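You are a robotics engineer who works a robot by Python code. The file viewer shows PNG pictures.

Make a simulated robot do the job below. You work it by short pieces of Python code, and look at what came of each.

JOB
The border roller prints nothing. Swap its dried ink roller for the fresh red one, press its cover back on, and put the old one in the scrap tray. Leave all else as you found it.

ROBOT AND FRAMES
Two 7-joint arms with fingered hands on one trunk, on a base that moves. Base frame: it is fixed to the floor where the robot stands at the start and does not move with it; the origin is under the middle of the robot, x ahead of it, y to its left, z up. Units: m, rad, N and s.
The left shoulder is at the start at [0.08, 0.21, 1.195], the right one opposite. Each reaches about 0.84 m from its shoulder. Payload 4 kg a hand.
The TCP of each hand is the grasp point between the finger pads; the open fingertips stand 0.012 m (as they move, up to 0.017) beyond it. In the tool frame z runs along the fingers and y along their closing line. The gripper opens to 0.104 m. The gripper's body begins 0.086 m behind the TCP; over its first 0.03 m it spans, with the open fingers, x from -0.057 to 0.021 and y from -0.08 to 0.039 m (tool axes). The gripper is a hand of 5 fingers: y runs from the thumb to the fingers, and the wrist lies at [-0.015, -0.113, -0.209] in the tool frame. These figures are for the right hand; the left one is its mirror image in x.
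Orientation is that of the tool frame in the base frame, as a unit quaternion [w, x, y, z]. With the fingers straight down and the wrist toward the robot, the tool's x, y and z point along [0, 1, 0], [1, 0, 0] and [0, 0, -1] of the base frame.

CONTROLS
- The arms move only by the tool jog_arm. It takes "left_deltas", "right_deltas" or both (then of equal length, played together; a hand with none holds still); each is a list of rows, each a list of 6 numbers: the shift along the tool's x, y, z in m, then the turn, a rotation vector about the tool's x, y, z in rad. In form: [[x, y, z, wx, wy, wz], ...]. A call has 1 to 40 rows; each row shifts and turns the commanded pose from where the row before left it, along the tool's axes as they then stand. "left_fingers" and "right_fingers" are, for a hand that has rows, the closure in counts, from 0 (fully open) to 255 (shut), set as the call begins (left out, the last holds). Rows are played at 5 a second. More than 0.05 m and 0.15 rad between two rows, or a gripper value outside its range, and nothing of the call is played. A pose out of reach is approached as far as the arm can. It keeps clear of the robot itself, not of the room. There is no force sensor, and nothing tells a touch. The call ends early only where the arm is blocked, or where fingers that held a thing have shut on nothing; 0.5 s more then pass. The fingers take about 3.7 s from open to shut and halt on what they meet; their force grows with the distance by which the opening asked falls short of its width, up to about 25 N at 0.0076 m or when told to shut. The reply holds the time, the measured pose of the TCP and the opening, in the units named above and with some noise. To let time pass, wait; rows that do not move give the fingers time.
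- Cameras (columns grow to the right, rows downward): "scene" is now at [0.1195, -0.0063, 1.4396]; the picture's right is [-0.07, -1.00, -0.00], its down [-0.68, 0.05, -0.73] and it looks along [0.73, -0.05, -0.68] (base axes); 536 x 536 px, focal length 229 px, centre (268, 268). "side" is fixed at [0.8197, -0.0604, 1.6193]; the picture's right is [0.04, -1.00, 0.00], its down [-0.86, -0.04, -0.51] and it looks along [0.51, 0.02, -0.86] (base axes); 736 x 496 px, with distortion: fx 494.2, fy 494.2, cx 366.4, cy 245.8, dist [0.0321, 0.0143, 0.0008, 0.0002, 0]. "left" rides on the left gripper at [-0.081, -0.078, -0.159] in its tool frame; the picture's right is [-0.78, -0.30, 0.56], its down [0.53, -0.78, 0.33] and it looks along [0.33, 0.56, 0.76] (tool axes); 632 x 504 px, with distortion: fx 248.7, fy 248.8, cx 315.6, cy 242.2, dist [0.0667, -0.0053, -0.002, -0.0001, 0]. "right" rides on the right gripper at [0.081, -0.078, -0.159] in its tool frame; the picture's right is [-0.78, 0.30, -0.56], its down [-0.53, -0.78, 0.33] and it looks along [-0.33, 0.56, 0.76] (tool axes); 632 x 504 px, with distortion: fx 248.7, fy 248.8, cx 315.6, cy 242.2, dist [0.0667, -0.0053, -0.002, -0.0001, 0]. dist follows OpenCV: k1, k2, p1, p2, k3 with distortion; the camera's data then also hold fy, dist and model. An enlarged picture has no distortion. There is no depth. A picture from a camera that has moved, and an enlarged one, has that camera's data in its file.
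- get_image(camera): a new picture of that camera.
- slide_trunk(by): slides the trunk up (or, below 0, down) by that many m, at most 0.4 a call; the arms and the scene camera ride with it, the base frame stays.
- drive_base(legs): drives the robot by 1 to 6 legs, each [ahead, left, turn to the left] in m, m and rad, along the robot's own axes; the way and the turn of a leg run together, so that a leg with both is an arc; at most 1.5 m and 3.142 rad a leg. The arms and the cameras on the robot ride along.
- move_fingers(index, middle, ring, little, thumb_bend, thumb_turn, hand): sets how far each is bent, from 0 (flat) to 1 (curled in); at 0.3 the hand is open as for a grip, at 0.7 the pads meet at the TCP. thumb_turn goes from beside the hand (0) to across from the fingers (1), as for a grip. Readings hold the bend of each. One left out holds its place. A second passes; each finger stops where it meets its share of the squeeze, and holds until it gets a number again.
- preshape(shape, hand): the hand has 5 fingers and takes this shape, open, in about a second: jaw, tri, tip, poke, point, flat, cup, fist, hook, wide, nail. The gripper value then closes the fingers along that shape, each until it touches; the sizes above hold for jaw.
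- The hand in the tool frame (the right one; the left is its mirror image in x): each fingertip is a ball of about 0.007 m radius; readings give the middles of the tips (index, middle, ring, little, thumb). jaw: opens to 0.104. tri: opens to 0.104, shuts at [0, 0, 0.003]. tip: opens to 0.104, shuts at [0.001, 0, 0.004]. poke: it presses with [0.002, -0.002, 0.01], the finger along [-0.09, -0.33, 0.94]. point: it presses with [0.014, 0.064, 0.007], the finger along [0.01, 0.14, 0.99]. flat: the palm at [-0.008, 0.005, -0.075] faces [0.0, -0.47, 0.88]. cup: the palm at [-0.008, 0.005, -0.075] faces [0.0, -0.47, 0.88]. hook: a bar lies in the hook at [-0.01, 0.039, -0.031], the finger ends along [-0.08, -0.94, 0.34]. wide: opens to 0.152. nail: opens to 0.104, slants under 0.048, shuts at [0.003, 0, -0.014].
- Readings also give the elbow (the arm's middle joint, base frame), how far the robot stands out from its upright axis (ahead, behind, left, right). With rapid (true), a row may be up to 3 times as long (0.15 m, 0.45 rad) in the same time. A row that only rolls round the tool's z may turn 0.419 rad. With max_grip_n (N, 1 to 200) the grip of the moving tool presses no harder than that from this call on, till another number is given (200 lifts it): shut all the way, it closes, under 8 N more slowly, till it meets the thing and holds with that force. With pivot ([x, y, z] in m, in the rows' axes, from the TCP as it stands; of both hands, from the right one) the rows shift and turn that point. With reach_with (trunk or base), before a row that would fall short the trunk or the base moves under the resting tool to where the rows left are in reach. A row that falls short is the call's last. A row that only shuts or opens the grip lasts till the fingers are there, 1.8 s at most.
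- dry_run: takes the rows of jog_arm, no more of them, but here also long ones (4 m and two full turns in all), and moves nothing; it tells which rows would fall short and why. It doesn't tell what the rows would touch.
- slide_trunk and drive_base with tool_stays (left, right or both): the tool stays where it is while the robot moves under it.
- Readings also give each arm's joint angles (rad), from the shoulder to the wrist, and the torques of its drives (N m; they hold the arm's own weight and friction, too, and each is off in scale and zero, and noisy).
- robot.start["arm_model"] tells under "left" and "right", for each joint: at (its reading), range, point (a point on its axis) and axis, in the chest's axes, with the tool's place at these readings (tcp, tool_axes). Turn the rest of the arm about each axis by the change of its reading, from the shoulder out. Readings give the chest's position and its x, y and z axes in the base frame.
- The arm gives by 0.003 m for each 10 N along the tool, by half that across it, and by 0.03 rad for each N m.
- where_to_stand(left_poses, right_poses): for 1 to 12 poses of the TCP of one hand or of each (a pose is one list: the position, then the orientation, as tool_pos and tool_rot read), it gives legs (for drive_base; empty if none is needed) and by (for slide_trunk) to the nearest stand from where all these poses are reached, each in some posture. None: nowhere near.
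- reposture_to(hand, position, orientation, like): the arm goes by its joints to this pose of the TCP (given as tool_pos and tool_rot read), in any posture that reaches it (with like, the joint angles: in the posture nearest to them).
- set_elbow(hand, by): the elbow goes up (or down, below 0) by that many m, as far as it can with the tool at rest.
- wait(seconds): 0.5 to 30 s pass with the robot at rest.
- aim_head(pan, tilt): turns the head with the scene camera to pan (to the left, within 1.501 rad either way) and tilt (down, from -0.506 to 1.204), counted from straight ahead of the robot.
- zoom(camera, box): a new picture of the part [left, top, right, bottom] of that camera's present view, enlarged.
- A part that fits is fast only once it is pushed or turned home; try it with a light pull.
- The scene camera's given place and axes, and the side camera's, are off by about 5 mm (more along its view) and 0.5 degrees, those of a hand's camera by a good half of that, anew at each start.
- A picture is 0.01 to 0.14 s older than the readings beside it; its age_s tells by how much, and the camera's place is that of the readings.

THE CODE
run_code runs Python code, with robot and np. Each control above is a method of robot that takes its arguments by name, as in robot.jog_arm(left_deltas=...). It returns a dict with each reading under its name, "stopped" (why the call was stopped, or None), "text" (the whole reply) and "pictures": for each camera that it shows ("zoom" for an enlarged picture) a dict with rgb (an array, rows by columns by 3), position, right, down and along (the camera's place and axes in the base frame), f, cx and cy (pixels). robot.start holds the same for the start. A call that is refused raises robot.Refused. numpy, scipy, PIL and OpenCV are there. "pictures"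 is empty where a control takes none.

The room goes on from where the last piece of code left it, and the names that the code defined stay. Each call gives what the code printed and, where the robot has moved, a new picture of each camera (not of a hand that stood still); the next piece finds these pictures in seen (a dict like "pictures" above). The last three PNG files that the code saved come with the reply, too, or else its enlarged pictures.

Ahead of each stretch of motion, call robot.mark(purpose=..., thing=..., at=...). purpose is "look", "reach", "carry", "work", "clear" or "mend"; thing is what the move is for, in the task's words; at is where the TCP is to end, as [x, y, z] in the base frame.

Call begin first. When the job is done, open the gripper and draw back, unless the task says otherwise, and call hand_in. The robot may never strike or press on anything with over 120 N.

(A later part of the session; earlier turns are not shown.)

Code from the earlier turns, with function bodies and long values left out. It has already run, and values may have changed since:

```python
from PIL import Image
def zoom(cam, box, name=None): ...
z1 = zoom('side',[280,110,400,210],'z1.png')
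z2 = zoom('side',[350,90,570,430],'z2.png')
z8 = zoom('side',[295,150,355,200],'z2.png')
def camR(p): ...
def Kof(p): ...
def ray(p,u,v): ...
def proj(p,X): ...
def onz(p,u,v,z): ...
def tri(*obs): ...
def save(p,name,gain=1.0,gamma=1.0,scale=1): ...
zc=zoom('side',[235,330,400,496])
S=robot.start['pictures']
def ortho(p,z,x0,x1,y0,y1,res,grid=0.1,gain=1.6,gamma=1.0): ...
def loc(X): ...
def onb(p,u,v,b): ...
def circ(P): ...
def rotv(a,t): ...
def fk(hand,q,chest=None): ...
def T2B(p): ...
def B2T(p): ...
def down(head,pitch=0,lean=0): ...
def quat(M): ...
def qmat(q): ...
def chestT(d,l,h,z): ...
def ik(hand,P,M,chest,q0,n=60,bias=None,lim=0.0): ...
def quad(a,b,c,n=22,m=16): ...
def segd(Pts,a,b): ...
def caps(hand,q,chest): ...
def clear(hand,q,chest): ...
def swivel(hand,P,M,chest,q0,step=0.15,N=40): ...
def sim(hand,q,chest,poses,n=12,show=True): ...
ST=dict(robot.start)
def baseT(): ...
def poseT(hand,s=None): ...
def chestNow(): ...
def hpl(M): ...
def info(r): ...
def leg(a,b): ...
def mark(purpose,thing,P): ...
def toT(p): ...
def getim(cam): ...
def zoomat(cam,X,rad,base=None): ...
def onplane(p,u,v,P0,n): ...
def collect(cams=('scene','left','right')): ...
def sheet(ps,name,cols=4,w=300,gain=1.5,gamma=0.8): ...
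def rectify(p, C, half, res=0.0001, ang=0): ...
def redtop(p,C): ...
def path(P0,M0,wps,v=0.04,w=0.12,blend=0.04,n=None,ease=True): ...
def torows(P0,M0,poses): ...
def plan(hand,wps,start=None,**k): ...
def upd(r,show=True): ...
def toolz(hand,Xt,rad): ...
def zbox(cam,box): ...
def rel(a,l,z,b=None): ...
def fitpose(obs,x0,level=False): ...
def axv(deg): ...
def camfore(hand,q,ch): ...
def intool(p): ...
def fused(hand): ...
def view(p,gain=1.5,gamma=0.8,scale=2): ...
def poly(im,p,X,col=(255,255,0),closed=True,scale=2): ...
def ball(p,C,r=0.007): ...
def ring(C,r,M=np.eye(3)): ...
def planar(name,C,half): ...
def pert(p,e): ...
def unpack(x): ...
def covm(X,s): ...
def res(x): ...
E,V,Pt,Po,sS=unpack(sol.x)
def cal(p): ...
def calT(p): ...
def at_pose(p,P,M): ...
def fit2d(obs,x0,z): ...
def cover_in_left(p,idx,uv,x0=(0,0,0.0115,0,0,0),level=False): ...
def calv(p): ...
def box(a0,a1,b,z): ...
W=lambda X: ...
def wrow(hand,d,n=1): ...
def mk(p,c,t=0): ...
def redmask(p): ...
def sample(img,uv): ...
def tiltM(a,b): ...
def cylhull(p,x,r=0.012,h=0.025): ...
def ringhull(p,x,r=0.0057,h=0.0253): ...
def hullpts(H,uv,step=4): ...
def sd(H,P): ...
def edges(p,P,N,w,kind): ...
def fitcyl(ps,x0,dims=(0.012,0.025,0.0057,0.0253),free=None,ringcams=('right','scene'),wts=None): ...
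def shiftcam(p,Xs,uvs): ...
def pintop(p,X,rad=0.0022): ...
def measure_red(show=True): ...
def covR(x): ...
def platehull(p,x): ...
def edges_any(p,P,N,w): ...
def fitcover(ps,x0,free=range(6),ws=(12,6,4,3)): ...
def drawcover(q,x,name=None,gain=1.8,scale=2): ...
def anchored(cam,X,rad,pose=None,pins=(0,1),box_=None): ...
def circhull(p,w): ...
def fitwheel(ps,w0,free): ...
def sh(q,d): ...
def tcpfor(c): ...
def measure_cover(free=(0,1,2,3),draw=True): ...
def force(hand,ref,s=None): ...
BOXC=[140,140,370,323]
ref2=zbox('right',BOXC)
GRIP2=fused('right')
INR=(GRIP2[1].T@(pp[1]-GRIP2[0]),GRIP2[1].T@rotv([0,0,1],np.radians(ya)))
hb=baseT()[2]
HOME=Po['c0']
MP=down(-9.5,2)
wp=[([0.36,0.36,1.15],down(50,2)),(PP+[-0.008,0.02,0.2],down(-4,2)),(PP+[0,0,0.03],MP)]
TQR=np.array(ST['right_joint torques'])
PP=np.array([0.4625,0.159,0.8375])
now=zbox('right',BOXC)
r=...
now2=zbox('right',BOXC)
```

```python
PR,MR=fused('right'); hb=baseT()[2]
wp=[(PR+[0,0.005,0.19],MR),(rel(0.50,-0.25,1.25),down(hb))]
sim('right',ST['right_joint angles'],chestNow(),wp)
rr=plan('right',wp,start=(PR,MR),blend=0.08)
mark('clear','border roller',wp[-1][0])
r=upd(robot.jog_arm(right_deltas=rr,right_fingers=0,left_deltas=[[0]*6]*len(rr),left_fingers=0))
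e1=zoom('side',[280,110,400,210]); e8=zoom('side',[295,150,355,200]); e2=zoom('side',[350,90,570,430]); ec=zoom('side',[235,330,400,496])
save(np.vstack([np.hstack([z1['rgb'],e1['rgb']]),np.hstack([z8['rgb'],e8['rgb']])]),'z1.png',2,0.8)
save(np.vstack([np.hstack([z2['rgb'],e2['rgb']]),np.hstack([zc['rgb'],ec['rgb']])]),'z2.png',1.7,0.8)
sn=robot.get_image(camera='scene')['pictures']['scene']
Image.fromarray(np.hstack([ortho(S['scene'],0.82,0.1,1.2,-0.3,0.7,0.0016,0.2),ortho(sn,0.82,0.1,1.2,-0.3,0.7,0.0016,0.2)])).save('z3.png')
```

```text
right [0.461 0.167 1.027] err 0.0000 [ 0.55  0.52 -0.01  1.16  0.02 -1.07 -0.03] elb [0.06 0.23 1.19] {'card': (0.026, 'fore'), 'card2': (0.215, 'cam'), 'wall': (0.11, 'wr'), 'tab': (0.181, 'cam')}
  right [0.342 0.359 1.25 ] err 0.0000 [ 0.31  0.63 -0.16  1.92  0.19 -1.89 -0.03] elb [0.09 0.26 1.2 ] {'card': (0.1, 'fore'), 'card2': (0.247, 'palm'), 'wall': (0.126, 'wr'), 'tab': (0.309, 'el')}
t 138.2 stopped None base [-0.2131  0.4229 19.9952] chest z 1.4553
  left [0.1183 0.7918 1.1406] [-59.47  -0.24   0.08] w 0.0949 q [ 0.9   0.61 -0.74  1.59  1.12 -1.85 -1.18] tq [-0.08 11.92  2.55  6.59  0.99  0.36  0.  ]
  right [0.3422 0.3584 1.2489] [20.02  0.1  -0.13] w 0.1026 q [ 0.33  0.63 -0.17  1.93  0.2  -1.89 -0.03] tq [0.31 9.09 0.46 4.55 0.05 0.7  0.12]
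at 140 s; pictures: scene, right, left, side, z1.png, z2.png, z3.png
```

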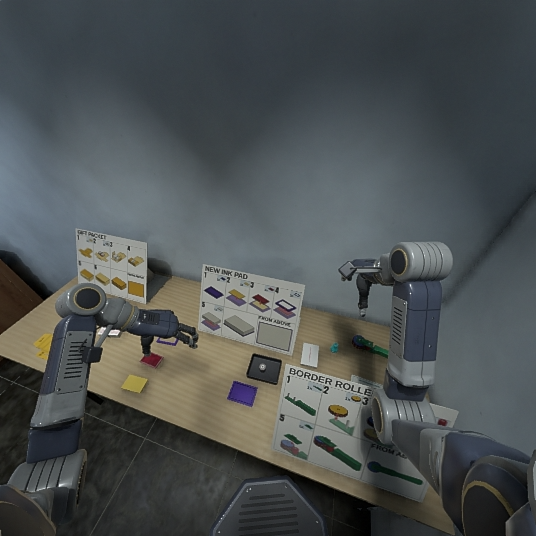

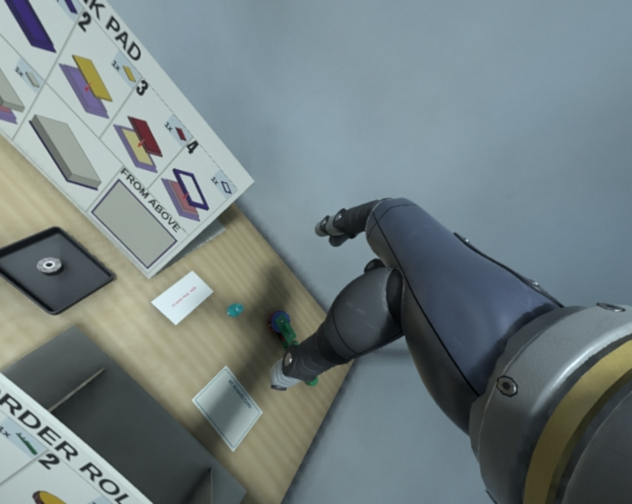

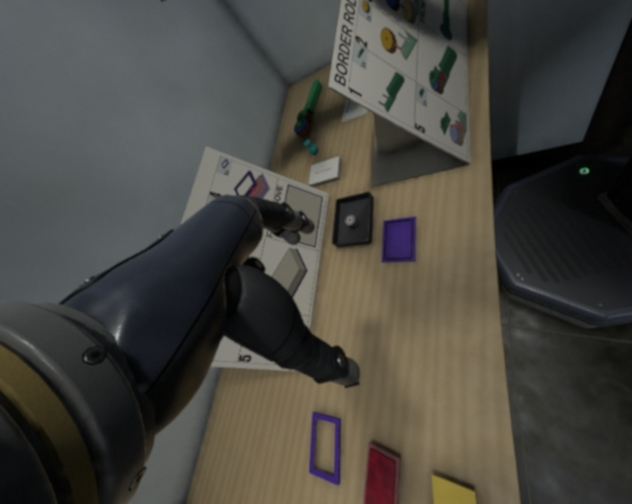

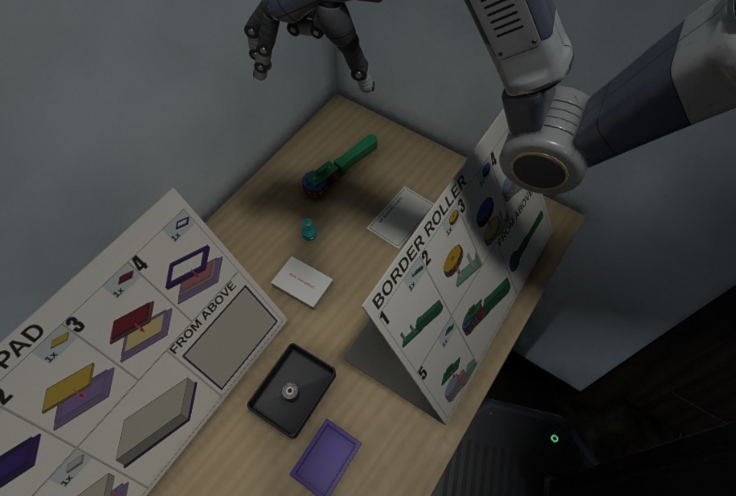

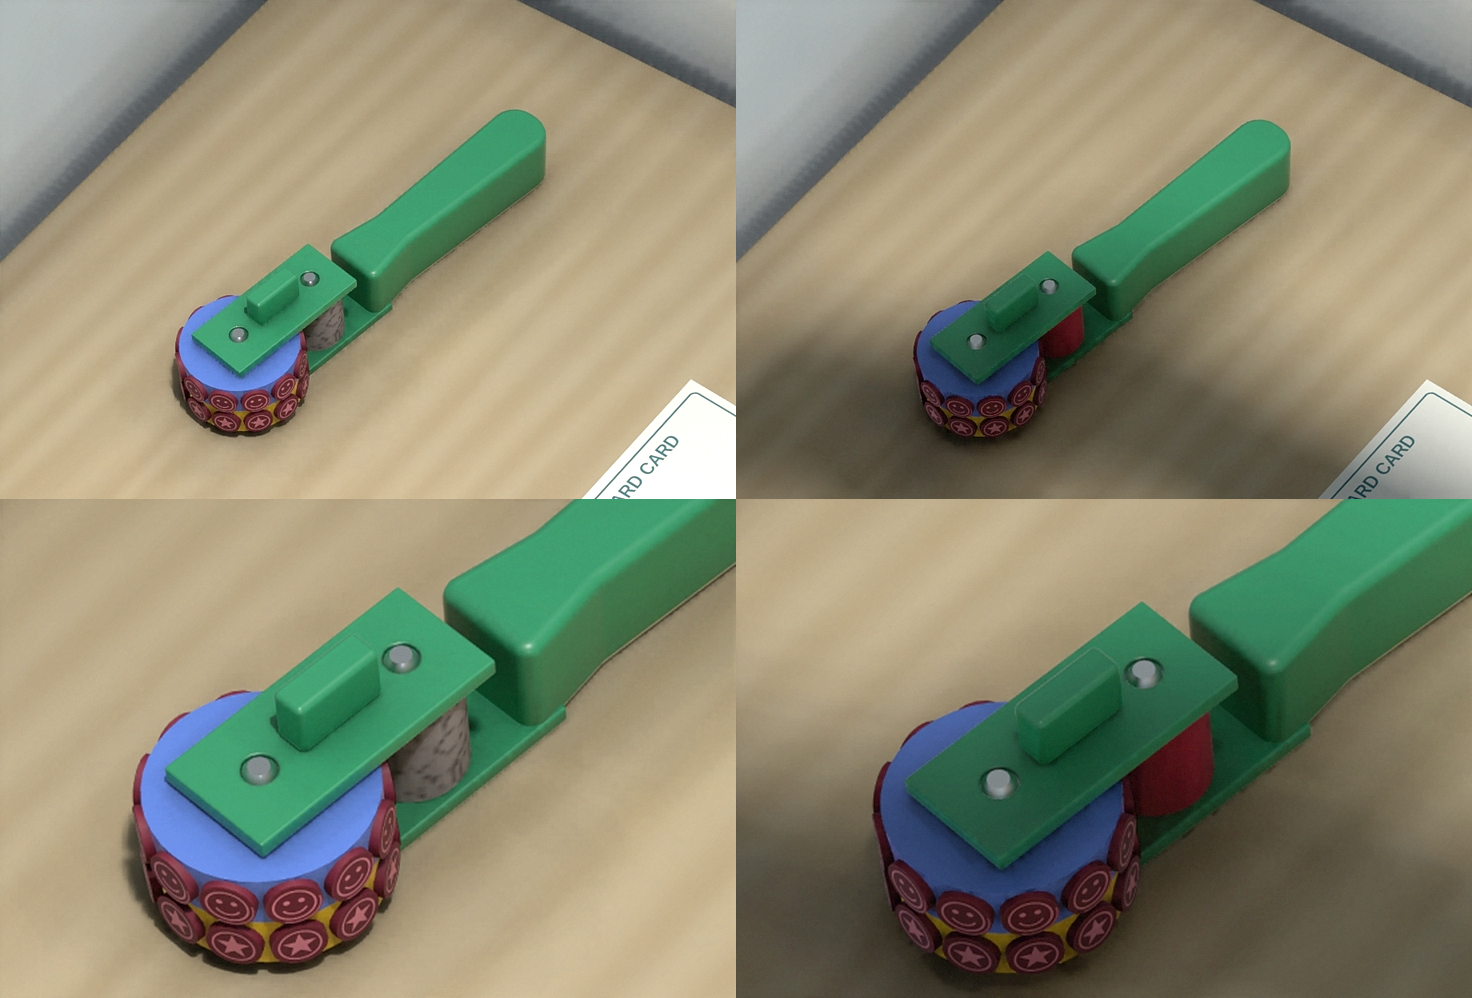

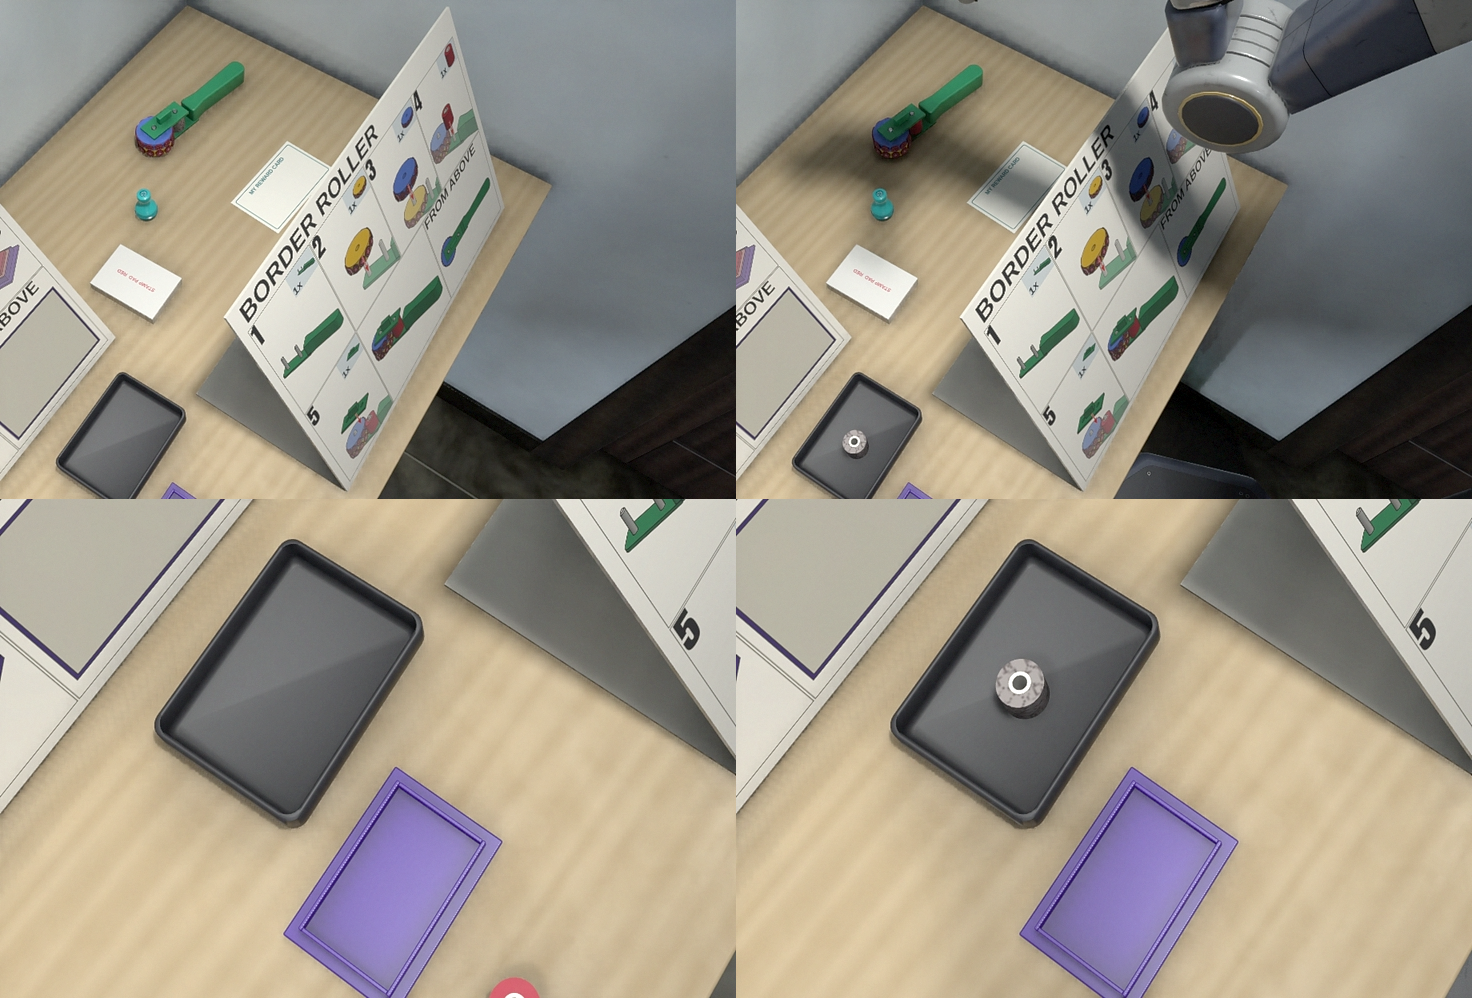

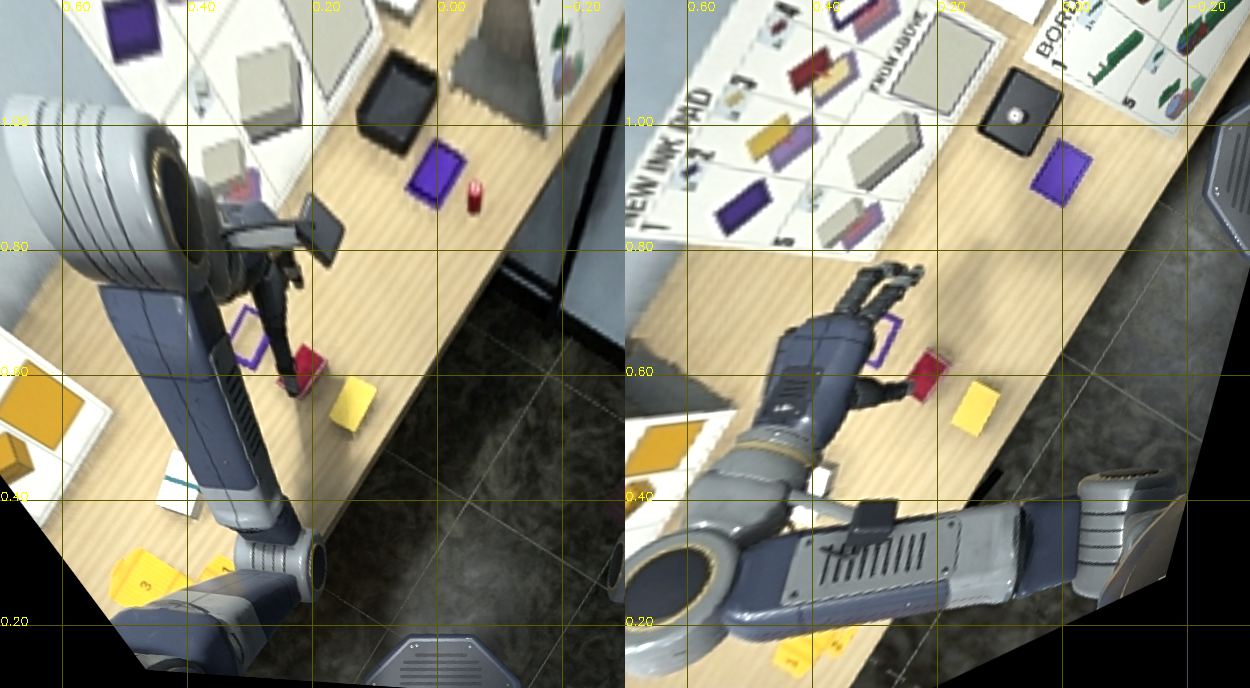

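Request:
hand_in()

```text
Handed in.
```

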